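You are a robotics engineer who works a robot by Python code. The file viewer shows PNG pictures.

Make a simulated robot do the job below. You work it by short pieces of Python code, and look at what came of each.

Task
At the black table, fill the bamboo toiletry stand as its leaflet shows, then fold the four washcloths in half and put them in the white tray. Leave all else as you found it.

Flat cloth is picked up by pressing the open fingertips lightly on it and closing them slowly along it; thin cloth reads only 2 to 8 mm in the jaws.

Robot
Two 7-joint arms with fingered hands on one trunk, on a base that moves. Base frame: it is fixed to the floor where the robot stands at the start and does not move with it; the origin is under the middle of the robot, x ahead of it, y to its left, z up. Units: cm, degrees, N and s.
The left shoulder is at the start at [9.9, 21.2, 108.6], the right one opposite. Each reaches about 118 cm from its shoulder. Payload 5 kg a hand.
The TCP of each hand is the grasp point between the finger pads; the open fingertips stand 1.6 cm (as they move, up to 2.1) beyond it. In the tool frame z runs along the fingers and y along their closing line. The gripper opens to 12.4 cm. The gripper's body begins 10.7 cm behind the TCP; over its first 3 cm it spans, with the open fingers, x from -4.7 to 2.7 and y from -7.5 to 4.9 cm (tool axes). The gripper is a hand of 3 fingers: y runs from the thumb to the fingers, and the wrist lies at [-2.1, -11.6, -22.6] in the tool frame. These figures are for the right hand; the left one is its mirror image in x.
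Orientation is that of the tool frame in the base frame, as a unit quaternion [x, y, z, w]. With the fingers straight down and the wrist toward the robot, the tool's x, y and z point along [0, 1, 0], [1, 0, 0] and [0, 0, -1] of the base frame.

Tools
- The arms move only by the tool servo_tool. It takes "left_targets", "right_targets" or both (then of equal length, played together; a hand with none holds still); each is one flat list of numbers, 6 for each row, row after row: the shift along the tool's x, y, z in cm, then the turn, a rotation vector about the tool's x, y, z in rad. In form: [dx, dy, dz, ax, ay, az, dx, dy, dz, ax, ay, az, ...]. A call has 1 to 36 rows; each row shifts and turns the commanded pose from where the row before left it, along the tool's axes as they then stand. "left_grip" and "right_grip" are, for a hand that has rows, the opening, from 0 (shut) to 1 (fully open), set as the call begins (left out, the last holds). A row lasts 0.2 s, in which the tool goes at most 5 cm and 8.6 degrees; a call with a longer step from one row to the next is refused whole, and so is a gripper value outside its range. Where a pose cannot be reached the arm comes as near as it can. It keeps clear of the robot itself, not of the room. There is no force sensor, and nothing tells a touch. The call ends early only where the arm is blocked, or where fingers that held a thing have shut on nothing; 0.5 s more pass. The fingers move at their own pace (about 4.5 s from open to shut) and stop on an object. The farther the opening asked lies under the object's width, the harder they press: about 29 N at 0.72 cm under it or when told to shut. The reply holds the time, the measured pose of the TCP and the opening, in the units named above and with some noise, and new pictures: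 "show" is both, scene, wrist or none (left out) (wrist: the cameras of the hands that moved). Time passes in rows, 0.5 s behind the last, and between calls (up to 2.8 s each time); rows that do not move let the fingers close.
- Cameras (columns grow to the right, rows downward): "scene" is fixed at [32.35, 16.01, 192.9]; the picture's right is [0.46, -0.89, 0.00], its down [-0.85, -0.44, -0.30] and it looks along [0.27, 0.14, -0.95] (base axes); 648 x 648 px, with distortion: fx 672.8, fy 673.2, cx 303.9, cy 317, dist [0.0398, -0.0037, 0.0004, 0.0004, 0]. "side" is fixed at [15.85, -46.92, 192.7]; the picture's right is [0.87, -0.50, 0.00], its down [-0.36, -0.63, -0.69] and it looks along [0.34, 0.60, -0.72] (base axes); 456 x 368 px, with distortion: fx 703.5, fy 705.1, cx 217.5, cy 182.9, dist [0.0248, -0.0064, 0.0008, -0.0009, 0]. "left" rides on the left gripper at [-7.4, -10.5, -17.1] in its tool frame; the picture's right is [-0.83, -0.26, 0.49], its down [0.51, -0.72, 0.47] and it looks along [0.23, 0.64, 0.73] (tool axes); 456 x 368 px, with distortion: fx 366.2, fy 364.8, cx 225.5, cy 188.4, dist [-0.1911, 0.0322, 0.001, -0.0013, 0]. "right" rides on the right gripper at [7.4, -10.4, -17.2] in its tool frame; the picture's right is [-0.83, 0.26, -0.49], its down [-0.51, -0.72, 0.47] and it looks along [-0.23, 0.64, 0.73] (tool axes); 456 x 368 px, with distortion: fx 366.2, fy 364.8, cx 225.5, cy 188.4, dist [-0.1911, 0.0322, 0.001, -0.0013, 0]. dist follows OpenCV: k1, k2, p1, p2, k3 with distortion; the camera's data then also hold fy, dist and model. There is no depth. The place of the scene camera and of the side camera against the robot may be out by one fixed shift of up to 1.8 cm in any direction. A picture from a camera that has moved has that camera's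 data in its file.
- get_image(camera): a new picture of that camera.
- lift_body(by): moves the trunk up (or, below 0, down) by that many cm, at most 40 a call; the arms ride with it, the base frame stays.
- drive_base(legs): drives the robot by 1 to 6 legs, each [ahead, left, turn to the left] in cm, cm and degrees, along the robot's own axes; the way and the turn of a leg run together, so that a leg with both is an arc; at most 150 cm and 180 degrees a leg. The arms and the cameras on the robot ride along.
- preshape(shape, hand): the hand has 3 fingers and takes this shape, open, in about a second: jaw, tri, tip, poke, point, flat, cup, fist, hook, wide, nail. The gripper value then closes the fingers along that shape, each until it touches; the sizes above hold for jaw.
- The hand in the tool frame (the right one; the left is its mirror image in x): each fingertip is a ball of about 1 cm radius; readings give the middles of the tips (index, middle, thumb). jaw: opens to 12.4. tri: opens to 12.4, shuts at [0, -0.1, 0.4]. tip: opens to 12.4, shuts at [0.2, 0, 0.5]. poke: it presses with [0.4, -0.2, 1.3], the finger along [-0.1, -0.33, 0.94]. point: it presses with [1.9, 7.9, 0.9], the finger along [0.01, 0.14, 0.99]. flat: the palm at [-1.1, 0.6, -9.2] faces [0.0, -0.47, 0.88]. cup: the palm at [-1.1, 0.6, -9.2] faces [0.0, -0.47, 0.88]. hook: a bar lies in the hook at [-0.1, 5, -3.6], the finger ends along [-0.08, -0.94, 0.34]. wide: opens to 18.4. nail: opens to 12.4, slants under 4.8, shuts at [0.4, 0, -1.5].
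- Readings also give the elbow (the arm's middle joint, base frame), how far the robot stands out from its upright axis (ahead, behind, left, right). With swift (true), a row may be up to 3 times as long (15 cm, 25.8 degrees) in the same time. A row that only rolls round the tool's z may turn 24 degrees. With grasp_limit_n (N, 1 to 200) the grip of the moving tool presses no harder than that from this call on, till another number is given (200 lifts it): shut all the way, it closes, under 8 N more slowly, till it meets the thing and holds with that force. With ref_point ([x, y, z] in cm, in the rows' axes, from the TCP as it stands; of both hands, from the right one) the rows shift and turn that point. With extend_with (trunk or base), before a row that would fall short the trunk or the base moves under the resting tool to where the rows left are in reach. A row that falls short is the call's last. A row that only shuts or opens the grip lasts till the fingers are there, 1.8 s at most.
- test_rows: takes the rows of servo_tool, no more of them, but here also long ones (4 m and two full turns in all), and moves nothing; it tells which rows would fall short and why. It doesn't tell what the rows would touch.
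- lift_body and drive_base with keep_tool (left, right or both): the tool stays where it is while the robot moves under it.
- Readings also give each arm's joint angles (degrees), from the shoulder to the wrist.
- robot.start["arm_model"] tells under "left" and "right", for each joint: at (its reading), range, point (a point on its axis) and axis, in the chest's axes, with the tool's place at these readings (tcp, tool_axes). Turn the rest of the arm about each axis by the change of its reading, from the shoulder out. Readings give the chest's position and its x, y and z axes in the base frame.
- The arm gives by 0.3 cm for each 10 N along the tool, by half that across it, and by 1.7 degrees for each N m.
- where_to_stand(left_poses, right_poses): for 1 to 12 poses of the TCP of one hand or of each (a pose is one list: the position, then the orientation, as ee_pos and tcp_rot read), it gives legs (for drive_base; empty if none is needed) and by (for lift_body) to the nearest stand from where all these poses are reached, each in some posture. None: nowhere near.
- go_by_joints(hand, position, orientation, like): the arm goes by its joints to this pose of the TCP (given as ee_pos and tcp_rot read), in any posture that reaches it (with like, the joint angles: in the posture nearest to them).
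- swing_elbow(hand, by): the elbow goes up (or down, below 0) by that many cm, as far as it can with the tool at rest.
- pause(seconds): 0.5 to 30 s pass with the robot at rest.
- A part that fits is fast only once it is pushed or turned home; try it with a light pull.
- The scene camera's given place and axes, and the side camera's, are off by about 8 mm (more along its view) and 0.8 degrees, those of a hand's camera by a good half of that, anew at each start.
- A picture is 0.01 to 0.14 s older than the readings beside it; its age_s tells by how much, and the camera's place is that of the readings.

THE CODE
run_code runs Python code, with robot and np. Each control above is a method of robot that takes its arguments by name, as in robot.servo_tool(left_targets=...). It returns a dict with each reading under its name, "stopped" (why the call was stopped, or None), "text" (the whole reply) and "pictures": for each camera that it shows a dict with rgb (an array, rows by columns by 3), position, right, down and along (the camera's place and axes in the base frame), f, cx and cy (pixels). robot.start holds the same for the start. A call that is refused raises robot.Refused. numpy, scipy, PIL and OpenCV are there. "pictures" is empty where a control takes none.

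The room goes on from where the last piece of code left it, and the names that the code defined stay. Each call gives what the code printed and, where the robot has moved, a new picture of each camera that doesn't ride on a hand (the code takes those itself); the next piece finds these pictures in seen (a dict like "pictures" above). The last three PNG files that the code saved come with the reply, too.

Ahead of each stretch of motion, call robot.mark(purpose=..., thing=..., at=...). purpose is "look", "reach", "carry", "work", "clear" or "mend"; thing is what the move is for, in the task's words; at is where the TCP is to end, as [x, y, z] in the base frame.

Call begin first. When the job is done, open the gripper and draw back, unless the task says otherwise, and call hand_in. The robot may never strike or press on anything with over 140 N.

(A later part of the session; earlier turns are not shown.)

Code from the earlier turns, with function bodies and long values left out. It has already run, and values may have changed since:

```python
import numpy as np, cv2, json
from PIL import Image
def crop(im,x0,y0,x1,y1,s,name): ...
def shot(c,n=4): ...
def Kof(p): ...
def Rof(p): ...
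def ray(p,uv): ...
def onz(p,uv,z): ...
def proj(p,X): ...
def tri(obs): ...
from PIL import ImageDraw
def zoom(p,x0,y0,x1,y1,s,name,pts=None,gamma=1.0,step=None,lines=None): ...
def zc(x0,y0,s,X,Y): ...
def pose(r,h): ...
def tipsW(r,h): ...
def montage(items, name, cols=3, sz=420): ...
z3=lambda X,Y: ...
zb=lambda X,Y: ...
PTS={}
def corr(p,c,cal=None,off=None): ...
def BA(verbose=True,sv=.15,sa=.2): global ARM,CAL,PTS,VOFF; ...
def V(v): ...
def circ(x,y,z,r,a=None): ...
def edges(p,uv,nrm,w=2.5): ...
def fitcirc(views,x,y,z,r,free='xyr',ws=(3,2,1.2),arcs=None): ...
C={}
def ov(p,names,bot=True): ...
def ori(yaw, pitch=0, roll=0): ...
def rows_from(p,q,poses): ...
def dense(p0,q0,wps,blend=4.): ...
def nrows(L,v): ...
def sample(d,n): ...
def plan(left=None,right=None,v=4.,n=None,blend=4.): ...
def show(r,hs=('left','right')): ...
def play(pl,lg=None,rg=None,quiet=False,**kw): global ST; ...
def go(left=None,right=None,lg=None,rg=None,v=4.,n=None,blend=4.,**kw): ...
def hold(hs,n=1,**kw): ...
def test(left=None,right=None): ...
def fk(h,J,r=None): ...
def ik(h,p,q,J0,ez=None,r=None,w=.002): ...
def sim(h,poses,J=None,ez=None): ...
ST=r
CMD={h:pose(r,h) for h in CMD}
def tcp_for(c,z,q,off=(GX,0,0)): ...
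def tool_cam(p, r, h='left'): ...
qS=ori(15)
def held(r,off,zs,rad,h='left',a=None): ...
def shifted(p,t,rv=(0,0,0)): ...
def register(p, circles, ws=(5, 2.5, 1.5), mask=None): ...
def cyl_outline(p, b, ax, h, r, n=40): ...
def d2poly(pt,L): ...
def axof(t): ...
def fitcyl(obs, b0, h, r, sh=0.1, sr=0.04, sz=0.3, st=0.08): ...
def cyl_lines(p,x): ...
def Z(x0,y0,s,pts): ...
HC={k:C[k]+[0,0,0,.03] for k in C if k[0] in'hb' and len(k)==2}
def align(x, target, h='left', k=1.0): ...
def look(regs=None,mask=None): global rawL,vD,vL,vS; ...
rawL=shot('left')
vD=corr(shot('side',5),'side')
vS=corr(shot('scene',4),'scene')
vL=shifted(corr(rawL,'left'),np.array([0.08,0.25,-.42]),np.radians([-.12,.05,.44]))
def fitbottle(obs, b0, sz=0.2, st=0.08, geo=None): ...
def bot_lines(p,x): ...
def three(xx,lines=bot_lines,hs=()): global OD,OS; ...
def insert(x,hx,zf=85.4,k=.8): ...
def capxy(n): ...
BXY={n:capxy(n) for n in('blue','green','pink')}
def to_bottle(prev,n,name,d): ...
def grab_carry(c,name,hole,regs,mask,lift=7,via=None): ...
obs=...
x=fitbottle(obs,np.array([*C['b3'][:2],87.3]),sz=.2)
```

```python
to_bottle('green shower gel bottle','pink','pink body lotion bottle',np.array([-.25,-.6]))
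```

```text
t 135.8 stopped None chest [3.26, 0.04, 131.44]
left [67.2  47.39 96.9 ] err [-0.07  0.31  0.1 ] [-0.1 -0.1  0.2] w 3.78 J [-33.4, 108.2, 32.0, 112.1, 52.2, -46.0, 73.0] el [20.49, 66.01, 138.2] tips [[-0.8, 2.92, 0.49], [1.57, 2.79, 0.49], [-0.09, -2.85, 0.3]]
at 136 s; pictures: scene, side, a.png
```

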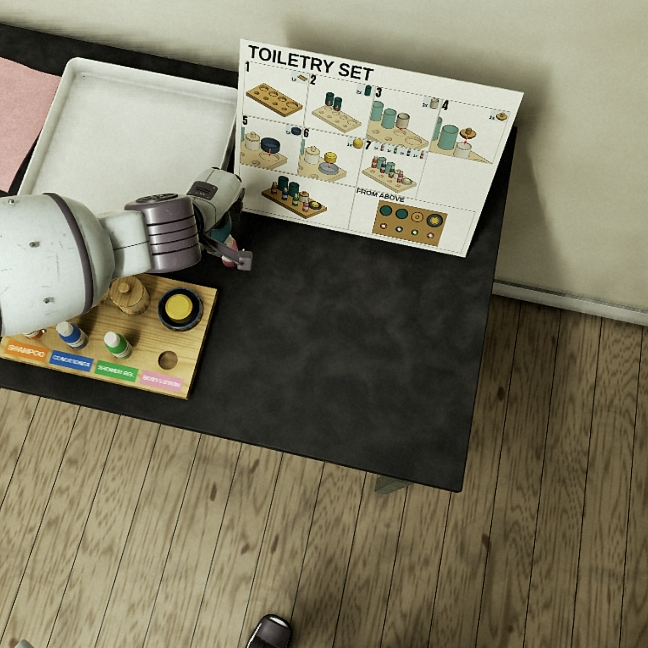

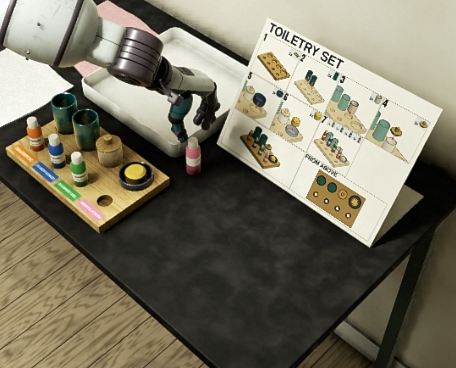

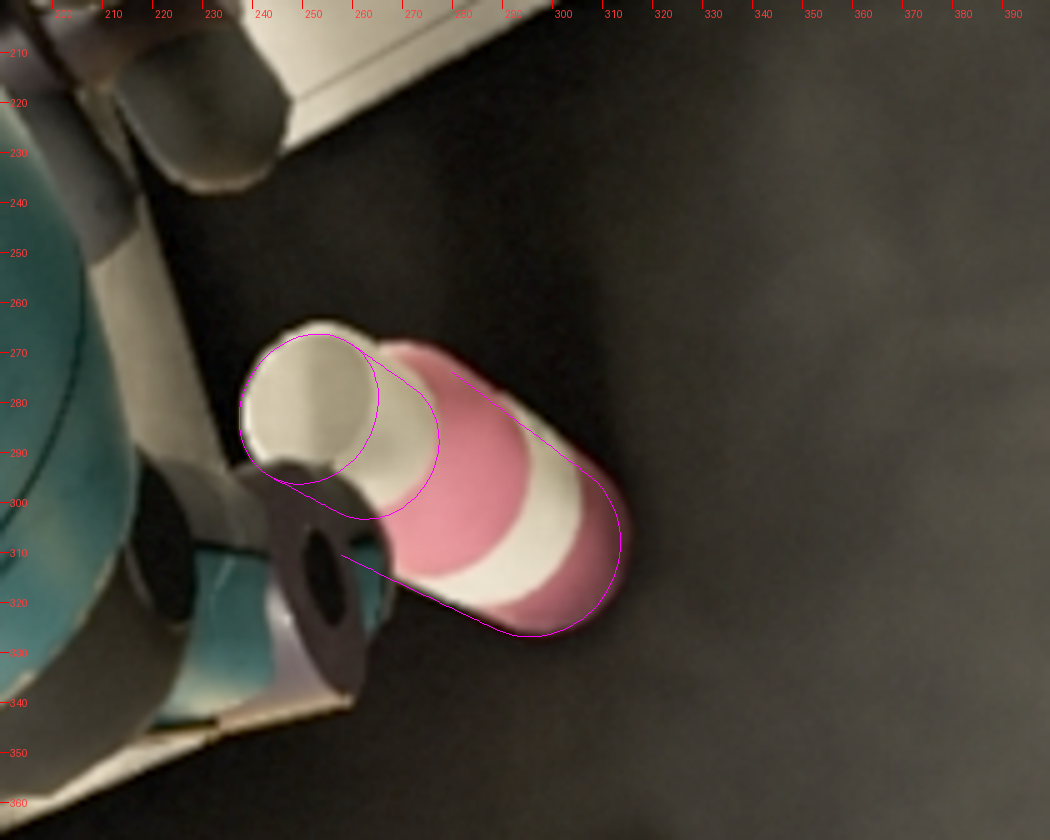

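```python
def look(regs=None,mask=None):
    global vL,vD,vS,rawL
    rawL=shot('left');vD=corr(shot('side',5),'side');vS=corr(shot('scene',4),'scene');vL=corr(rawL,'left')
    if regs=='fix': vL=shifted(vL,np.array([0.03,0.25,-.3]),np.radians([0,0,.2]))
    elif regs: vL,_=register(shifted(vL,np.array([0,0,-.5])),[HC[k] for k in regs],mask=mask)
grab_carry(BXY['pink']+[-.1,-.7],'pink body lotion bottle','b4','fix',None)
```

```text
t 139.2 stopped None chest [3.28, 0.01, 131.44]
left [67.29 47.25 93.2 ] err [-0.13  0.27  0.05] [-0.2 -0.   0.2] w 1.5 J [-38.2, 109.8, 32.0, 110.7, 47.5, -43.1, 78.0] el [22.12, 65.5, 137.6] tips [[-0.84, 1.19, 0.43], [1.56, 1.47, 0.53], [-0.01, -1.86, 0.3]]
t 141.9 stopped None chest [3.31, -0.0, 131.35]
left [46.6  47.16 96.13] err [-0.08  0.27  0.03] [-0.2 -0.   0.3] w 1.23 J [-25.4, 67.1, 36.5, 136.9, 43.1, -68.7, 50.8] el [-4.68, 66.11, 117.0] tips [[-0.84, 1.19, 0.43], [1.63, 1.26, 0.47], [-0.01, -1.86, 0.3]]
at 142 s; pictures: scene, side, a.png, b.png, c.png
```

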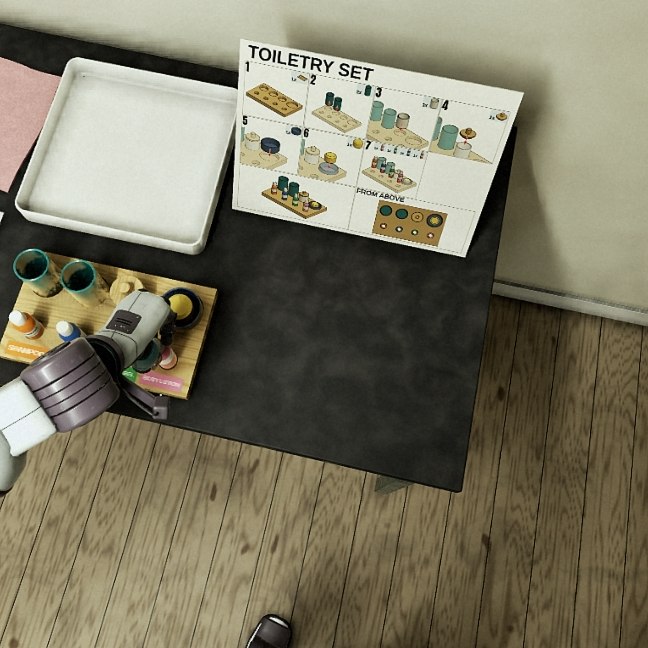

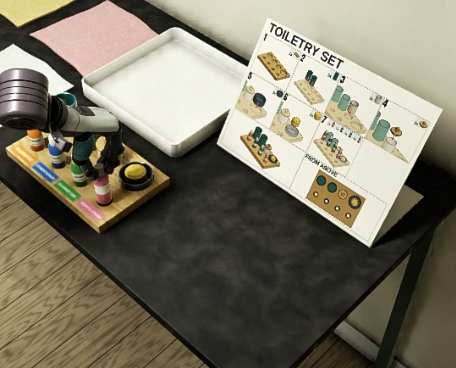

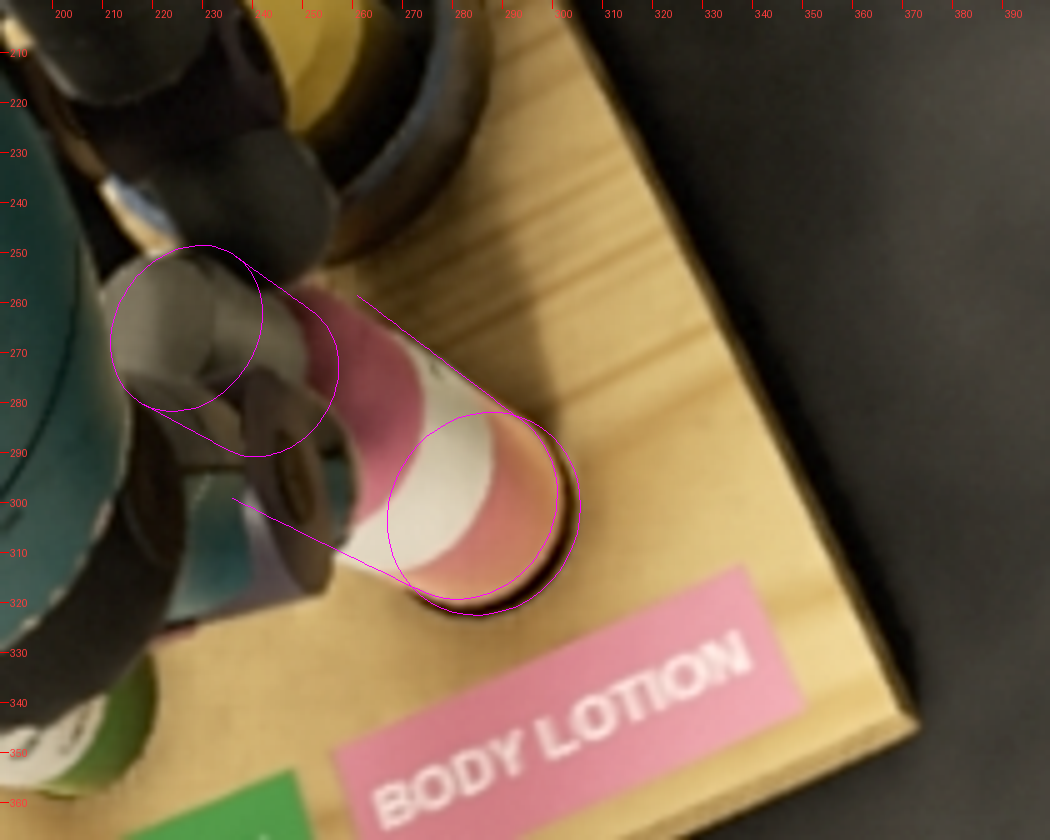

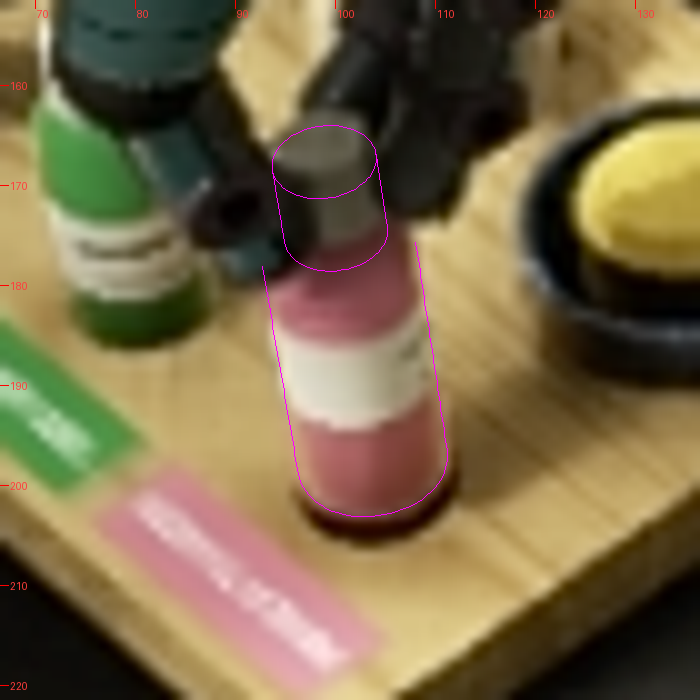

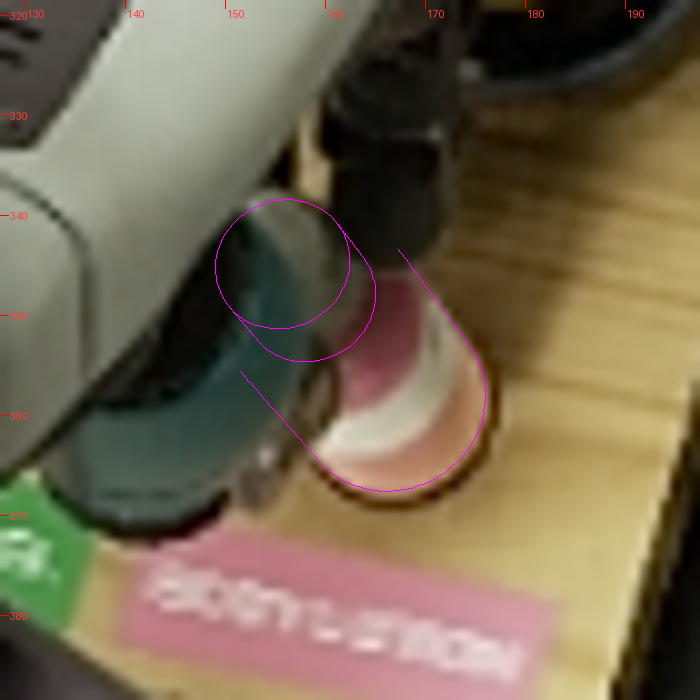

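```python
obs=[(vL,'body',Z(190,200,5,[(350,302),(415,348),(485,399),(535,437),(563,495),(552,550),(515,592),(465,607),(410,591),(350,568)]),.7),
(vL,'cap',Z(190,200,5,[(165,248),(125,264)]),1.2),
(vD,'body',Z(*OD,10,[(414,260),(432,350),(449,440),(435,490),(370,518),(315,503),(295,440),(277,350)]),.6),
(vD,'cap',Z(*OD,10,[(335,112),(365,135)]),.8),
(vS,'body',Z(*OS,10,[(430,292),(470,352),(489,405),(470,460),(420,491),(370,494),(325,472),(308,448)]),.5),
(vS,'cap',Z(*OS,10,[(275,187),(310,205)]),.8)]
x=fitbottle(obs,np.array([*C['b4'][:2],87.3]),sz=.2);print(C['b4'])
insert(x,C['b4'][:2])
```

```text
bottom [46.3  47.47 87.31] +- [0.04 0.06 0.12] tilt deg [1.3 3.1] +- [0.6 0.8] geo [8.58 1.51 1.  ] rms 0.57
[46.38566353 47.53424995 86.61        1.57169168]
t 143.5 stopped None chest [3.31, -0.0, 131.36]
left [46.51 46.84 94.24] err [-0.1   0.27  0.08] [0.  0.1 0.4] w 1.29 J [-25.1, 67.5, 32.2, 137.4, 36.7, -67.9, 53.4] el [-4.5, 66.11, 116.91] tips [[-0.84, 1.19, 0.43], [1.53, 1.43, 0.39], [-0.01, -1.86, 0.3]]
at 143 s; pictures: scene, side, a.png
```

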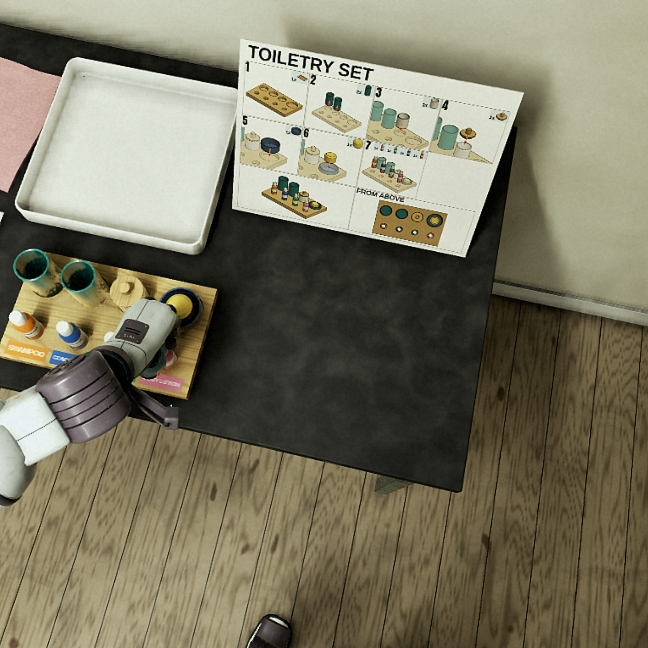

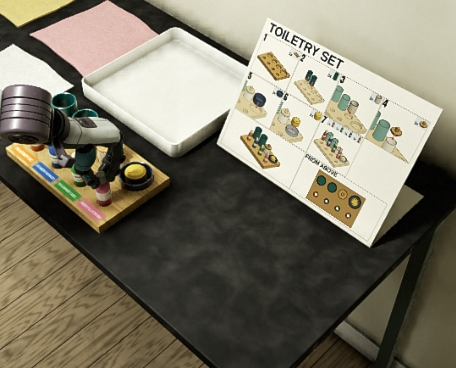

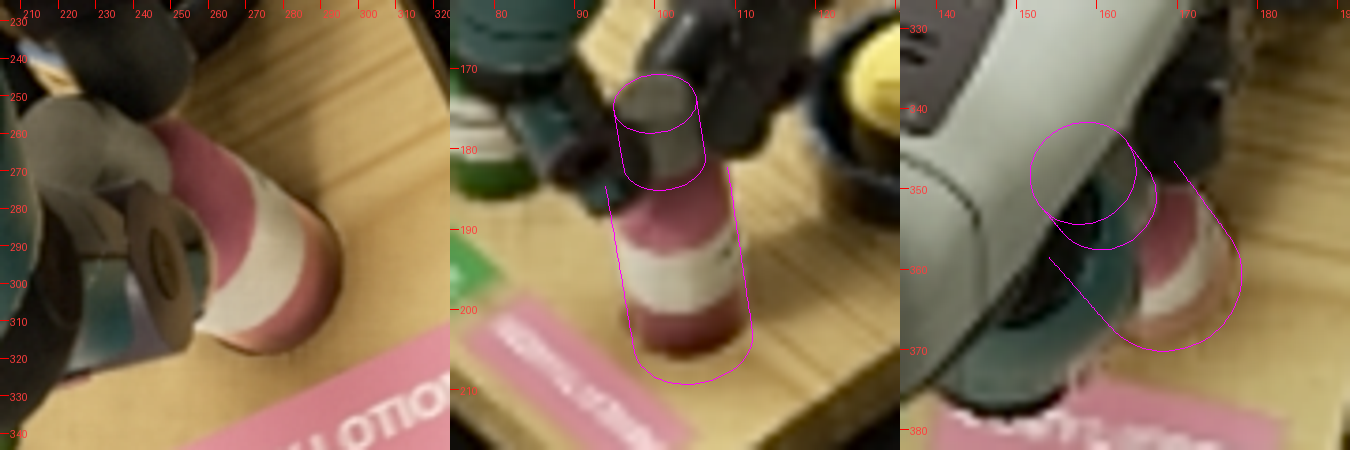

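```python
p,q=CMD['left']
robot.mark(purpose='clear',thing='pink body lotion bottle',at=[float(p[0]),float(p[1]),105.])
hold(['left'],1,lg=3.6,quiet=True)
go(left=[(p+[0,0,11],q)],v=3.5)
TH=15.3
eu=np.array([np.cos(np.radians(TH)),np.sin(np.radians(TH)),0]);ev=np.array([-eu[1],eu[0],0])
def UV(X): X=np.array(X);return np.stack([X[...,0]*eu[0]+X[...,1]*eu[1],X[...,0]*ev[0]+X[...,1]*ev[1]],-1)
def W(u,v,z): return u*eu+v*ev+np.array([0,0,z])
d1=V('sd1');s1=V('sc1')
z5=lambda X,Y: zc(0,0,5,X,Y)
for n,pp in dict(whiteFL=(66,218),whiteFR=(371,429),pinkNL=(147,174),pinkFL=(538,0),yellowNR=(90,137),whiteEdge=(0,635),yEdge=(375,0)).items(): print(n,UV(onz(d1,z5(*pp),84.9)).round(1))
print('table',UV([[88.5,111.5,0],[114.7,14.3,0],[50.3,-3.3,0],[29.9,69.7,0]]).round(1))
print('stand',UV([PTS['standFR'],PTS['standNR'],onz(d1,z5(375,538),86.61)]).round(1),'leaf',UV([PTS['leafBL'],PTS['leafTL']]).round(1))
def topview(p,u0,u1,v0,v1,z,s=10):
    uu,vv=np.meshgrid(np.arange(u1,u0,-1/s),np.arange(v1,v0,-1/s),indexing='ij')
    X=uu[...,None]*eu+vv[...,None]*ev+[0,0,z]
    c=(X.reshape(-1,3)-p['position'])@Rof(p)
    n=c[:,:2]/np.maximum(c[:,2:],1e-3);r2=(n**2).sum(1);k=p['dist']
    f=1+k[0]*r2+k[1]*r2**2
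    x=n[:,0]*f+2*k[2]*n[:,0]*n[:,1]+k[3]*(r2+2*n[:,0]**2);y=n[:,1]*f+k[2]*(r2+2*n[:,1]**2)+2*k[3]*n[:,0]*n[:,1]
    mx=np.where((r2<1.2)&(c[:,2]>0),x*p['f']+p['cx'],-10).reshape(uu.shape).astype(np.float32);my=(y*p['fy']+p['cy']).reshape(uu.shape).astype(np.float32)
    return cv2.remap(p['rgb'],mx,my,cv2.INTER_CUBIC)
def savetop(p,u0,u1,v0,v1,z,name,s=10,gamma=1.,pts=None,step=5):
    im=topview(p,u0,u1,v0,v1,z,s);im=(255*(im/255.)**gamma).astype(np.uint8)
    a=Image.fromarray(im);d=ImageDraw.Draw(a)
    for u in range(int(u0//step+1)*step,int(u1)+1,step):
        Y=(u1-u)*s;d.line([0,Y,8,Y],fill=(255,0,0));d.text((10,Y-5),str(u),fill=(255,60,60))
        for v in range(int(v0//step+1)*step,int(v1)+1,step): X=(v1-v)*s;d.line([X-2,Y,X+2,Y],fill=(255,0,0));d.line([X,Y-2,X,Y+2],fill=(255,0,0))
    for v in range(int(v0//step+1)*step,int(v1)+1,step):
        X=(v1-v)*s;d.line([X,0,X,8],fill=(255,0,0));d.text((X+2,8),str(v),fill=(255,60,60))
    if pts is not None:
        for u,v in pts: X=(v1-v)*s;Y=(u1-u)*s;d.ellipse([X-3,Y-3,X+3,Y+3],outline=(255,0,255))
    a.save(name)
savetop(d1,42,120,20,130,84.9,'a.png')
savetop(s1,42,120,20,100,84.9,'b.png')
for nm,a,b in [('NL',(16,209),z5(412,398)),('FL',(76,58),z5(872,137)),('NR',(196,243),z5(866,718))]:
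    print(nm,[UV(onz(s1,a,z)).round(1) for z in(88,89)],[UV(onz(d1,b,z)).round(1) for z in(88,89)])
```

```text
t 146.5 stopped None chest [3.27, 0.02, 131.46]
left [ 46.52  46.83 105.16] err [-0.09  0.26 -0.  ] [0.  0.1 0.4] w 3.53 J [-22.5, 69.1, 46.2, 140.7, 50.9, -78.8, 49.2] el [-2.89, 66.8, 118.3] tips [[-0.94, 2.66, 0.43], [1.6, 2.7, 0.53], [-0.05, -2.95, 0.4]]
whiteFL [76.6 94.7]
whiteFR [77.  69.6]
pinkNL [81.9 95. ]
pinkFL [107.2  93.6]
yellowNR [81.8 99.9]
whiteEdge [55.9 69.5]
yEdge [100.8 100. ]
table [[114.8  84.2]
 [114.4 -16.5]
 [ 47.6 -16.5]
 [ 47.2  59.3]]
stand [[71.  29. ]
 [52.1 28.9]
 [71.  61.2]] leaf [[ 86.9  30.8]
 [101.8  30.6]]
NL [array([76.9, 66. ]), array([76.5, 65.4])] [array([77.7, 66.7]), array([77. , 65.5])]
FL [array([108.5,  65.7]), array([107.8,  65.1])] [array([108.2,  67.1]), array([107.2,  66. ])]
NR [array([77.7, 34.3]), array([77.3, 34. ])] [array([77.7, 35. ]), array([77. , 34.2])]
at 146 s; pictures: scene, side, a.png, b.png
```

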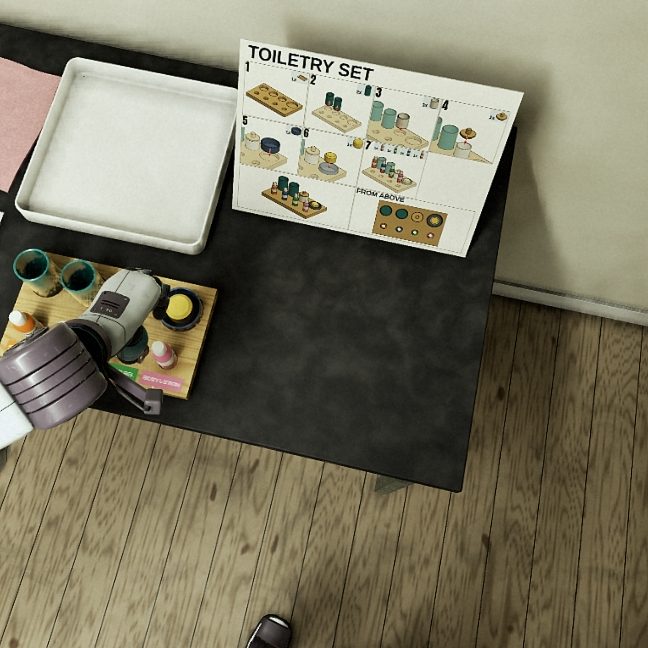

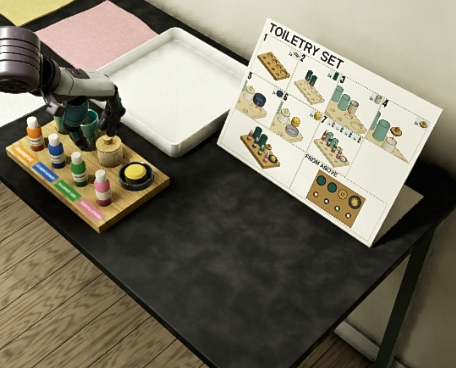

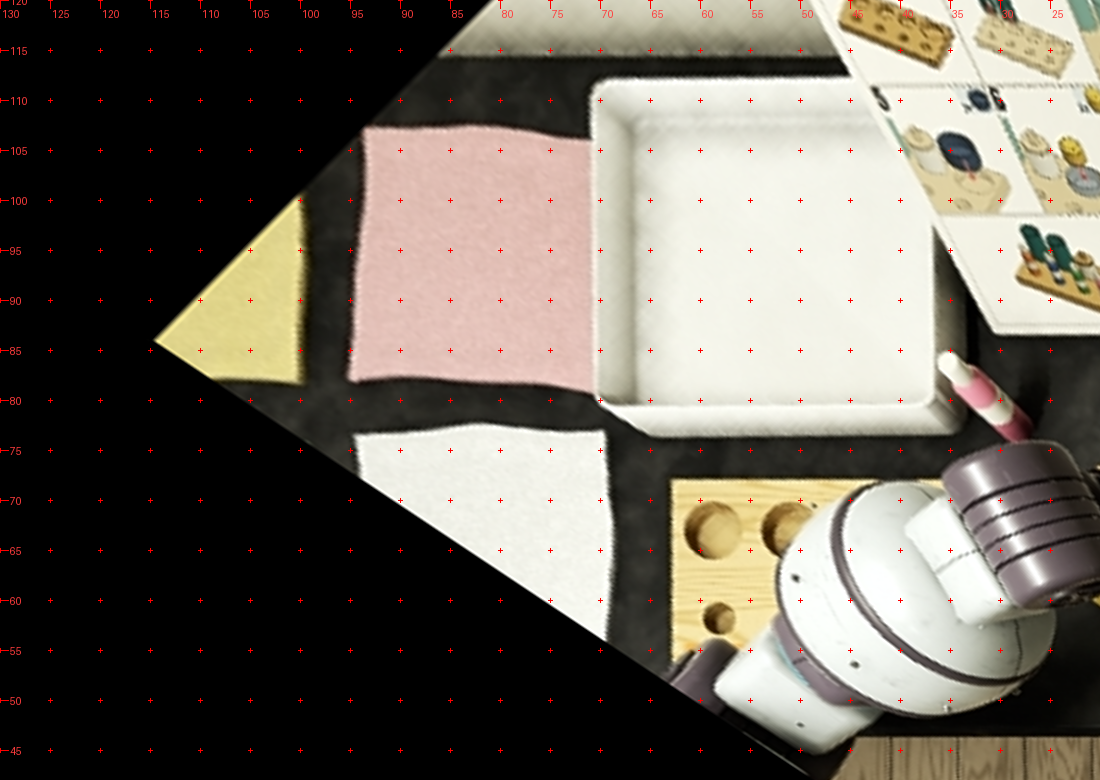

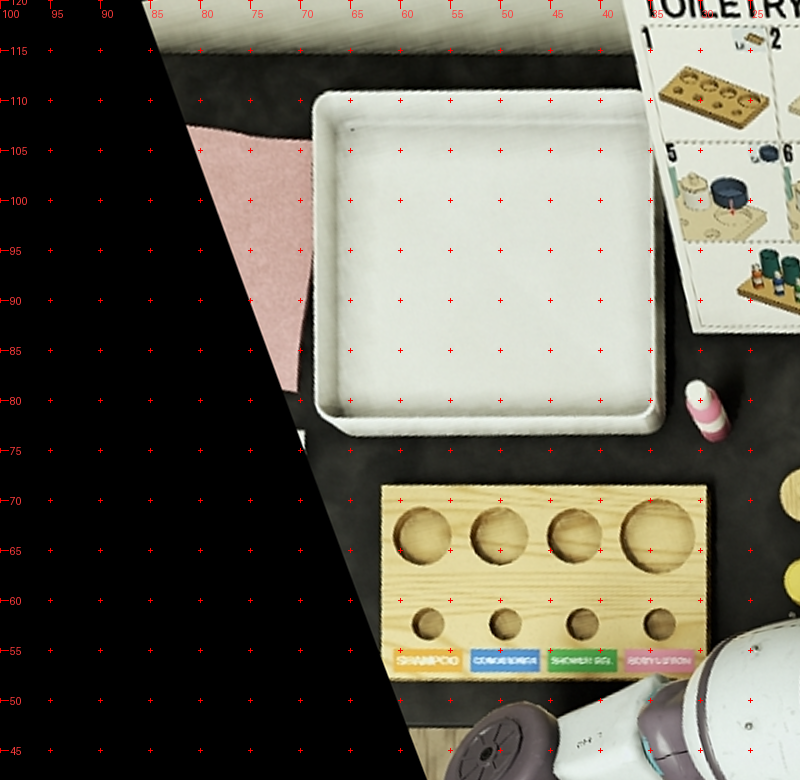

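```python
print(ST['stands out'],ST['robot x, y, heading'])
savetop(V('sc1'),-70,130,-90,170,0,'a.png',s=4,step=20)
savetop(corr(shot('scene',2),'scene'),-70,130,-90,170,0,'b.png',s=4,step=20)
qT=ori(TH)
def P7(u,v,z,q=qT): return [*map(float,W(u,v,z)),*map(float,q.as_quat())]
Lp=[P7(64.5,92,86.5),P7(94.5,92,86.5),P7(64.5,123,86.5),P7(94.5,123,86.5),P7(104,60,100),P7(93,60,87),P7(80,60,100)]
Rp=[P7(64.5,72,86.5),P7(94.5,72,86.5),P7(64.5,102,86.5),P7(94.5,102,86.5),P7(104,40,100),P7(93,40,87),P7(80,40,100)]
print(robot.where_to_stand(left_poses=Lp,right_poses=Rp)['text'])
print(robot.where_to_stand(left_poses=Lp[:2]+Lp[4:],right_poses=Rp[:2]+Rp[4:])['text'])
print(robot.where_to_stand(left_poses=Lp[2:4],right_poses=Rp[2:4])['text'])
```

```text
[62.0, 26.0, 76.0, 77.0] [0.5, -0.15, 0.1]
legs: [[0.0, 67.5, 0.0], [0.0, 0.0, 15.0]]
by: 0.0
legs: [[7.5, 52.5, 0.0], [0.0, 0.0, 15.0]]
by: 0.0
legs: [[22.5, 75.0, 0.0]]
by: 0.0
at 146 s; pictures: scene, side, a.png, b.png
```

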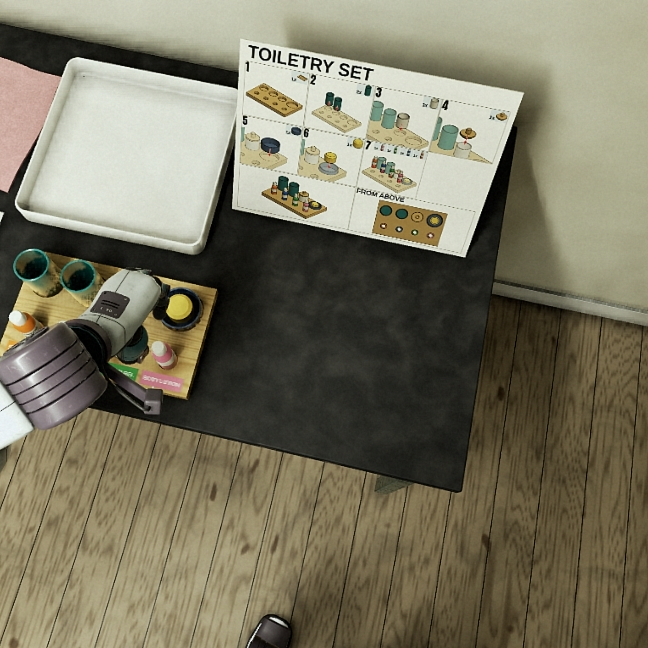

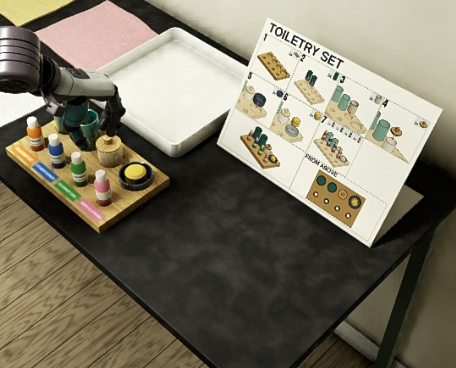

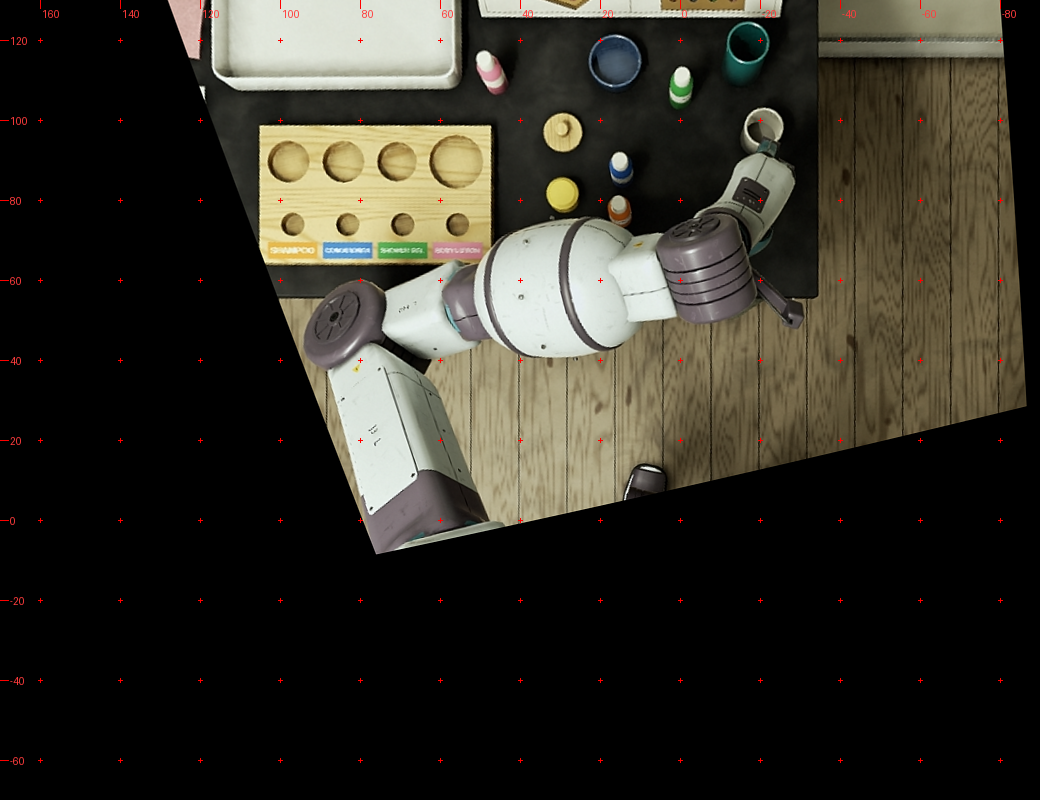

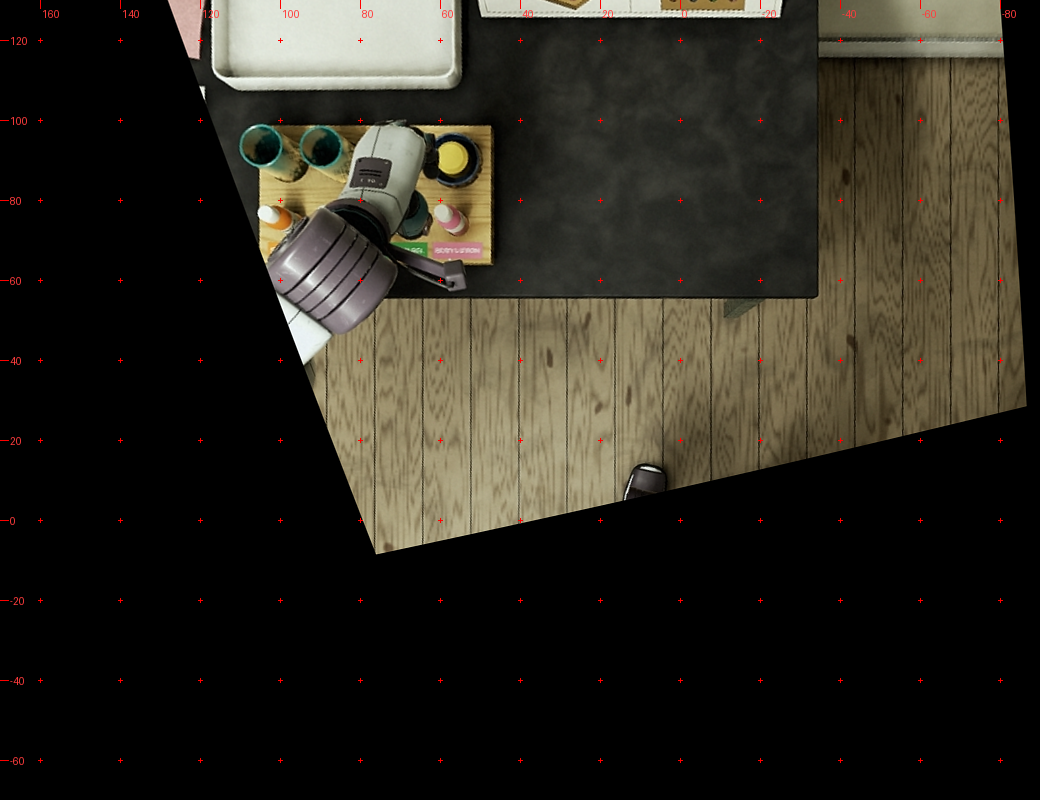

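```python
robot.mark(purpose='reach',thing='washcloths',at=[float(x) for x in W(64.5,92,86.5)])
tgt=W(15,72,0)[:2]-np.array([.5,-.15]);th=np.radians(15.2)
Vm=np.array([[np.sin(th)/th,-(1-np.cos(th))/th],[(1-np.cos(th))/th,np.sin(th)/th]])
a,l=np.linalg.solve(Vm,tgt);print(a,l)
ST_before=ST
r=robot.drive_base(legs=[[float(a),float(l),15.2]]);ST=r;print(r['text'])
for c in('scene','side'):
    p=robot.get_image(camera=c)['pictures'][c];print(c,p['position'],p['along'])
```

```text
4.755907532725889 73.79159358585518
time: 153.4
left_ee_pos: [27.33, 130.93, 105.25]
left_tcp_rot: [0.495, 0.869, 0.021, -0.009]
left_gripper_width: 3.53
left_shape: jaw
left_fingertips: [[-0.94, 2.66, 0.43], [1.6, 2.7, 0.53], [-0.05, -2.95, 0.4]]
left_joint angles: [-22.4, 69.1, 46.2, 140.7, 50.9, -78.9, 49.2]
left_elbow: [-25.6, 137.2, 118.3]
right_ee_pos: [55.44, 52.78, 102.02]
right_tcp_rot: [0.605, 0.796, 0.0, 0.0]
right_gripper_width: 12.36
right_shape: jaw
right_fingertips: [[0.91, 7.08, 0.41], [-1.67, 7.21, 0.51], [-0.03, -7.18, 0.15]]
right_joint angles: [116.6, 88.3, -106.2, 137.0, 51.6, -60.8, 58.9]
right_elbow: [22.7, 9.68, 130.3]
trunk travel left (down, up): [-49.5, 6.8]
robot x, y, heading: [-5.27, 73.81, 15.2]
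stands out: [62.0, 26.0, 76.0, 77.0]
chest position: [-2.02, 74.34, 131.48]
chest axes: [[0.9051, 0.2476, -0.3457], [-0.2637, 0.9646, 0.0003], [0.3336, 0.0909, 0.9383]]
scene [ 32.35  16.01 192.9 ] [ 0.2668  0.1381 -0.9538]
side [ 15.85 -46.92 192.7 ] [ 0.344   0.6029 -0.7199]
at 153 s; pictures: scene, side
```

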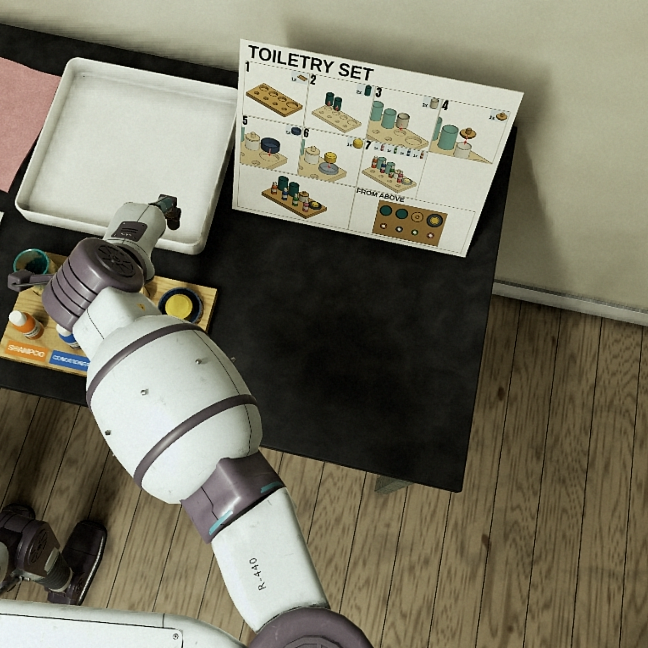

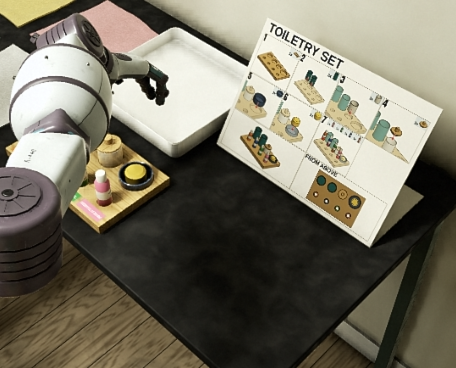

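```python
CMD={h:pose(ST,h) for h in CMD}
def look2(n=3):
    global vL,vR,vD,vS
    vL=corr(shot('left',n),'left');vR=corr(shot('right',n),'right');vD=corr(shot('side',n),'side');vS=corr(shot('scene',n),'scene')
look2()
M=Image.new('RGB',(1824,736));M.paste(Image.fromarray(vL['rgb']).resize((912,736),Image.BICUBIC),(0,0));M.paste(Image.fromarray(vR['rgb']).resize((912,736),Image.BICUBIC),(912,0));M.save('a.png')
savetop(vL,42,120,55,145,85.2,'b.png')
savetop(vR,42,120,20,130,85.2,'c.png')
print(proj(vD,tipsW(ST,'right')),proj(vS,tipsW(ST,'right')))
```

```text
[[150.97584613  96.21856472]
 [160.13578728 102.07790472]
 [ 98.73590668 131.20629662]] [[157.45856775 221.46950927]
 [174.50451046 224.46438902]
 [135.40617963 310.87708787]]
at 153 s; pictures: a.png, b.png, c.png
```

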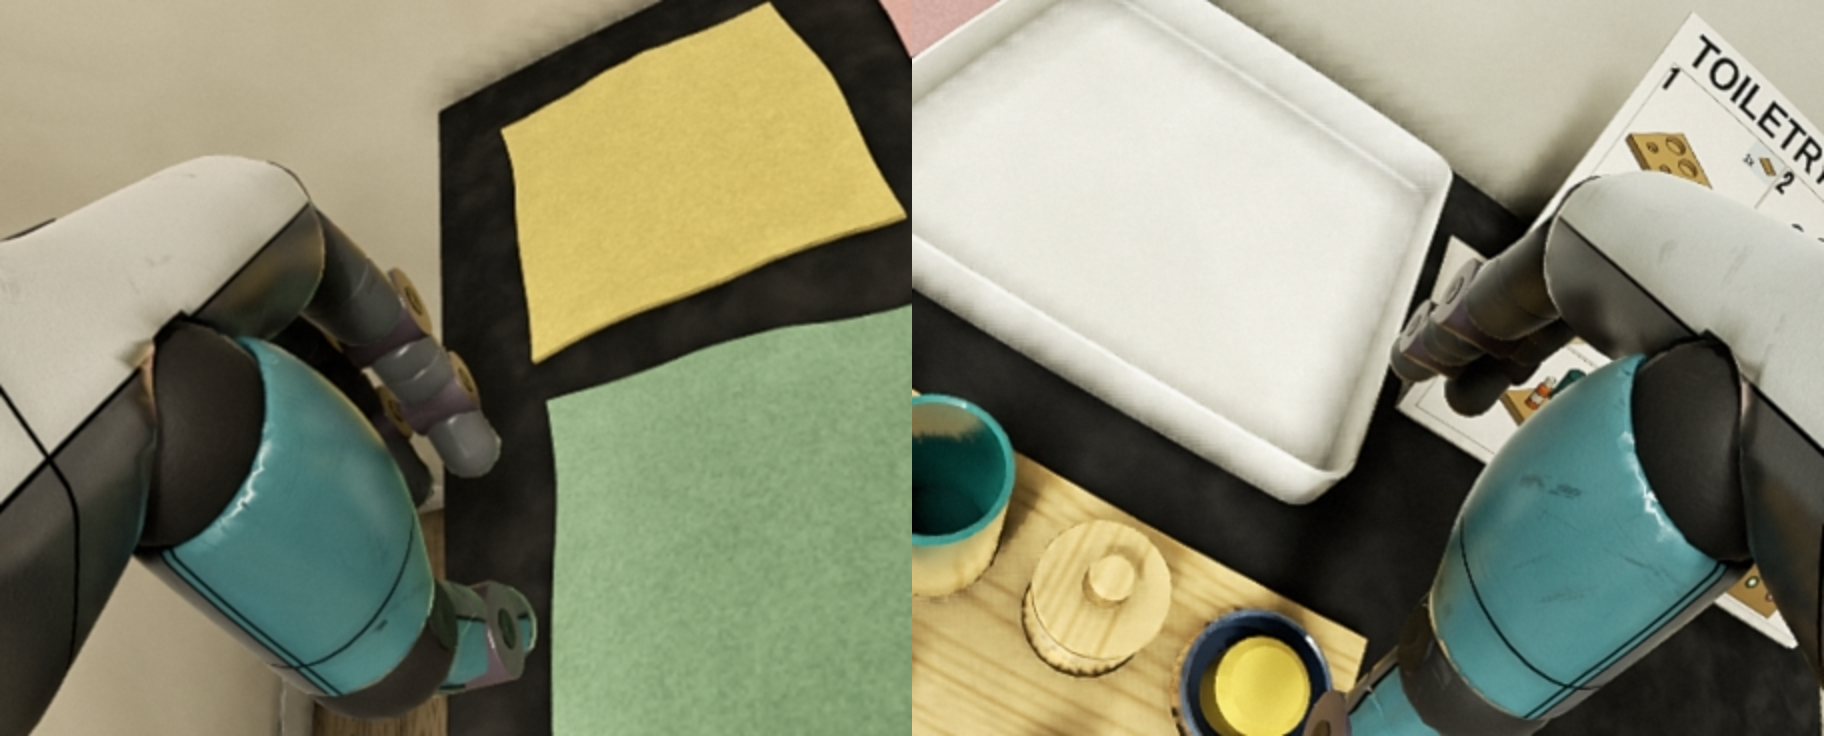

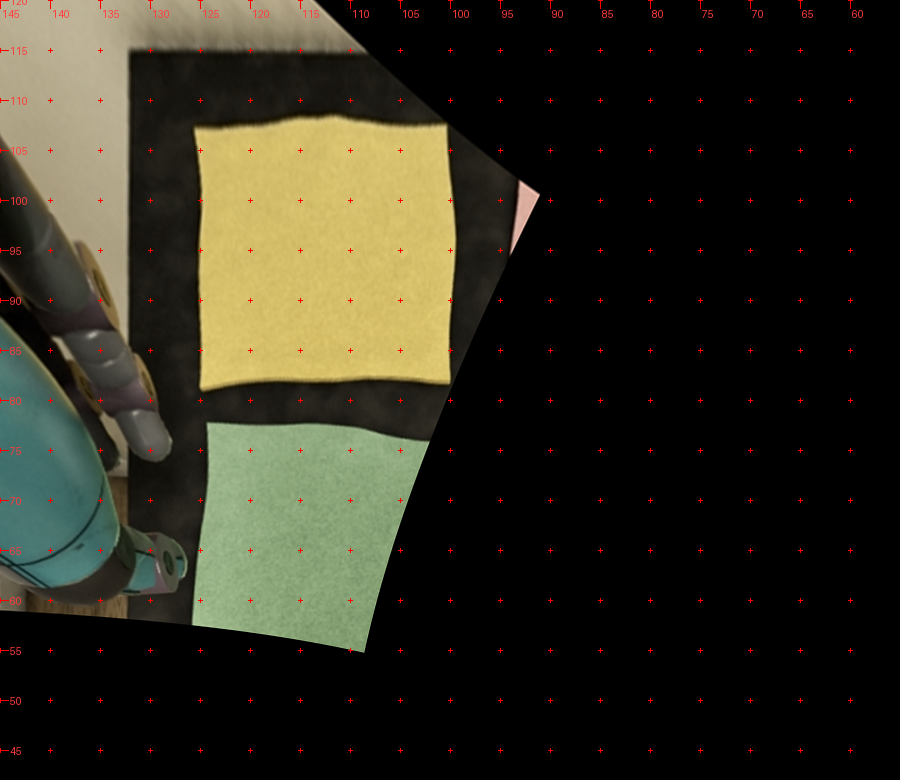

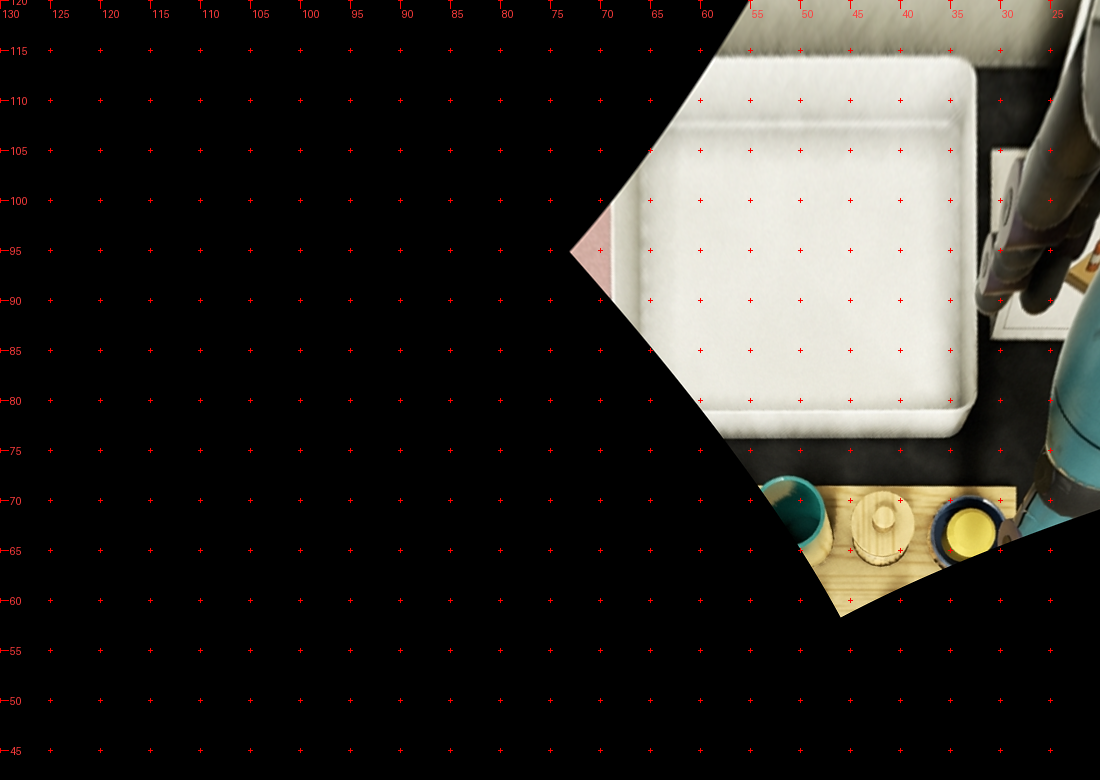

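```python
def both(uL,vL_,uR,vR_,z,pitch=0,zR=None,yaw=0):
    return (W(uL,vL_,z),ori(TH-yaw,pitch)),(W(uR,vR_,z if zR is None else zR),ori(TH+yaw,pitch))
def test2(ps):
    r=robot.test_rows(left_targets=rows_from(*CMD['left'],[p[0] for p in ps]),right_targets=rows_from(*CMD['right'],[p[1] for p in ps]));print(r['text'])
seq=[both(64,92,64.3,72.2,101),both(64,92,64.3,72.2,87),both(64,92,64.3,72.2,103),both(85,85,85,65.2,103),both(105,59.8,105,40,103),both(105,59.8,105,40,96),both(96.5,59.8,96.5,40,87.5,15),both(94,59.8,94,40,103)]
test2(seq)
seq2=[both(94.4,122.4,94.8,102.6,101),both(94.4,122.4,94.8,102.6,87),both(94.4,122.4,94.8,102.6,103),both(79,59.8,79,40,103),both(79,59.8,79,40,96),both(88.5,59.8,88.5,40,87.5,-12)]
test2(seq2)
for k,h in enumerate(('left','right')):
    J=np.array(ST[h+'_joint angles'])
    for s in (seq[1],seq[4],seq[6],seq2[1],seq2[5]):
        Jn,e,pts=ik(h,*s[k],J);print(h,UV(s[k][0]).round(0),Jn.round(0),round(e,2),'elbow',UV(pts[3]).round(0),pts[3][2].round(0),'wrist',UV(pts[5]).round(0),pts[5][2].round(0))
```

```text
left hand would fall short: row 1, 2, 3, 5, 6, 7, 8 (row 1: joint 4 at its end (1 is at the shoulder); short by 20.8 cm and 12.0 degrees; another posture of the arm reaches the last pose; with extend_with the robot looks for a place from which the rows are in reach)
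left fingertips at the last pose, as now bent (base frame): [[77.7, 82.3, 102.5], [77.1, 84.7, 102.4], [72.1, 81.7, 102.5]]
right fingertips at the last pose, as now bent (base frame): [[86.8, 66.2, 102.6], [87.5, 63.8, 102.5], [73.2, 61.5, 102.8]]
every row is in reach
left fingertips at the last pose, as now bent (base frame): [[72.3, 80.8, 86.4], [71.6, 83.2, 86.3], [66.7, 80.2, 87.6]]
right fingertips at the last pose, as now bent (base frame): [[81.2, 64.6, 85.6], [81.9, 62.2, 85.5], [68.0, 60.1, 88.8]]
left [64. 92.] [-66. 121.  49. 139.  20. -68. 103.] 0.0 elbow [ 47. 133.] 130.0 wrist [52. 94.] 110.0
left [105.  60.] [ 76.  -9. -29.  68.   2. -88.  31.] 0.0 elbow [60. 84.] 107.0 wrist [93. 62.] 126.0
left [96. 60.] [ 51.  -5. -34.  86. -17. -72.  36.] 0.0 elbow [46. 87.] 91.0 wrist [79. 62.] 106.0
left [ 94. 122.] [ 47.  38.  -6.  83.  39. -71.   1.] 0.0 elbow [ 40. 123.] 99.0 wrist [ 83. 125.] 110.0
left [88. 60.] [-66. 147.  66. 107.  56. -49.  90.] 14.54 elbow [ 61. 117.] 132.0 wrist [76. 79.] 115.0
right [64. 72.] [  92.   35. -104.  133.   26.  -91.  104.] 0.0 elbow [58. 27.] 117.0 wrist [53. 70.] 110.0
right [105.  40.] [112.  48. -99.  80.  69. -52.  41.] 0.0 elbow [54. 18.] 131.0 wrist [93. 38.] 126.0
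right [96. 40.] [  96.   58. -101.   98.   23.  -40.   78.] 0.0 elbow [47. 13.] 123.0 wrist [79. 38.] 106.0
right [ 95. 103.] [  99.   -8. -101.   60.   47.  -67.   83.] 0.0 elbow [65. 61.] 121.0 wrist [ 83. 100.] 110.0
right [88. 40.] [ 105.   57. -106.   97.   64.  -53.   52.] 0.0 elbow [49. 13.] 127.0 wrist [82. 38.] 112.0
at 153 s; pictures: scene, side
```

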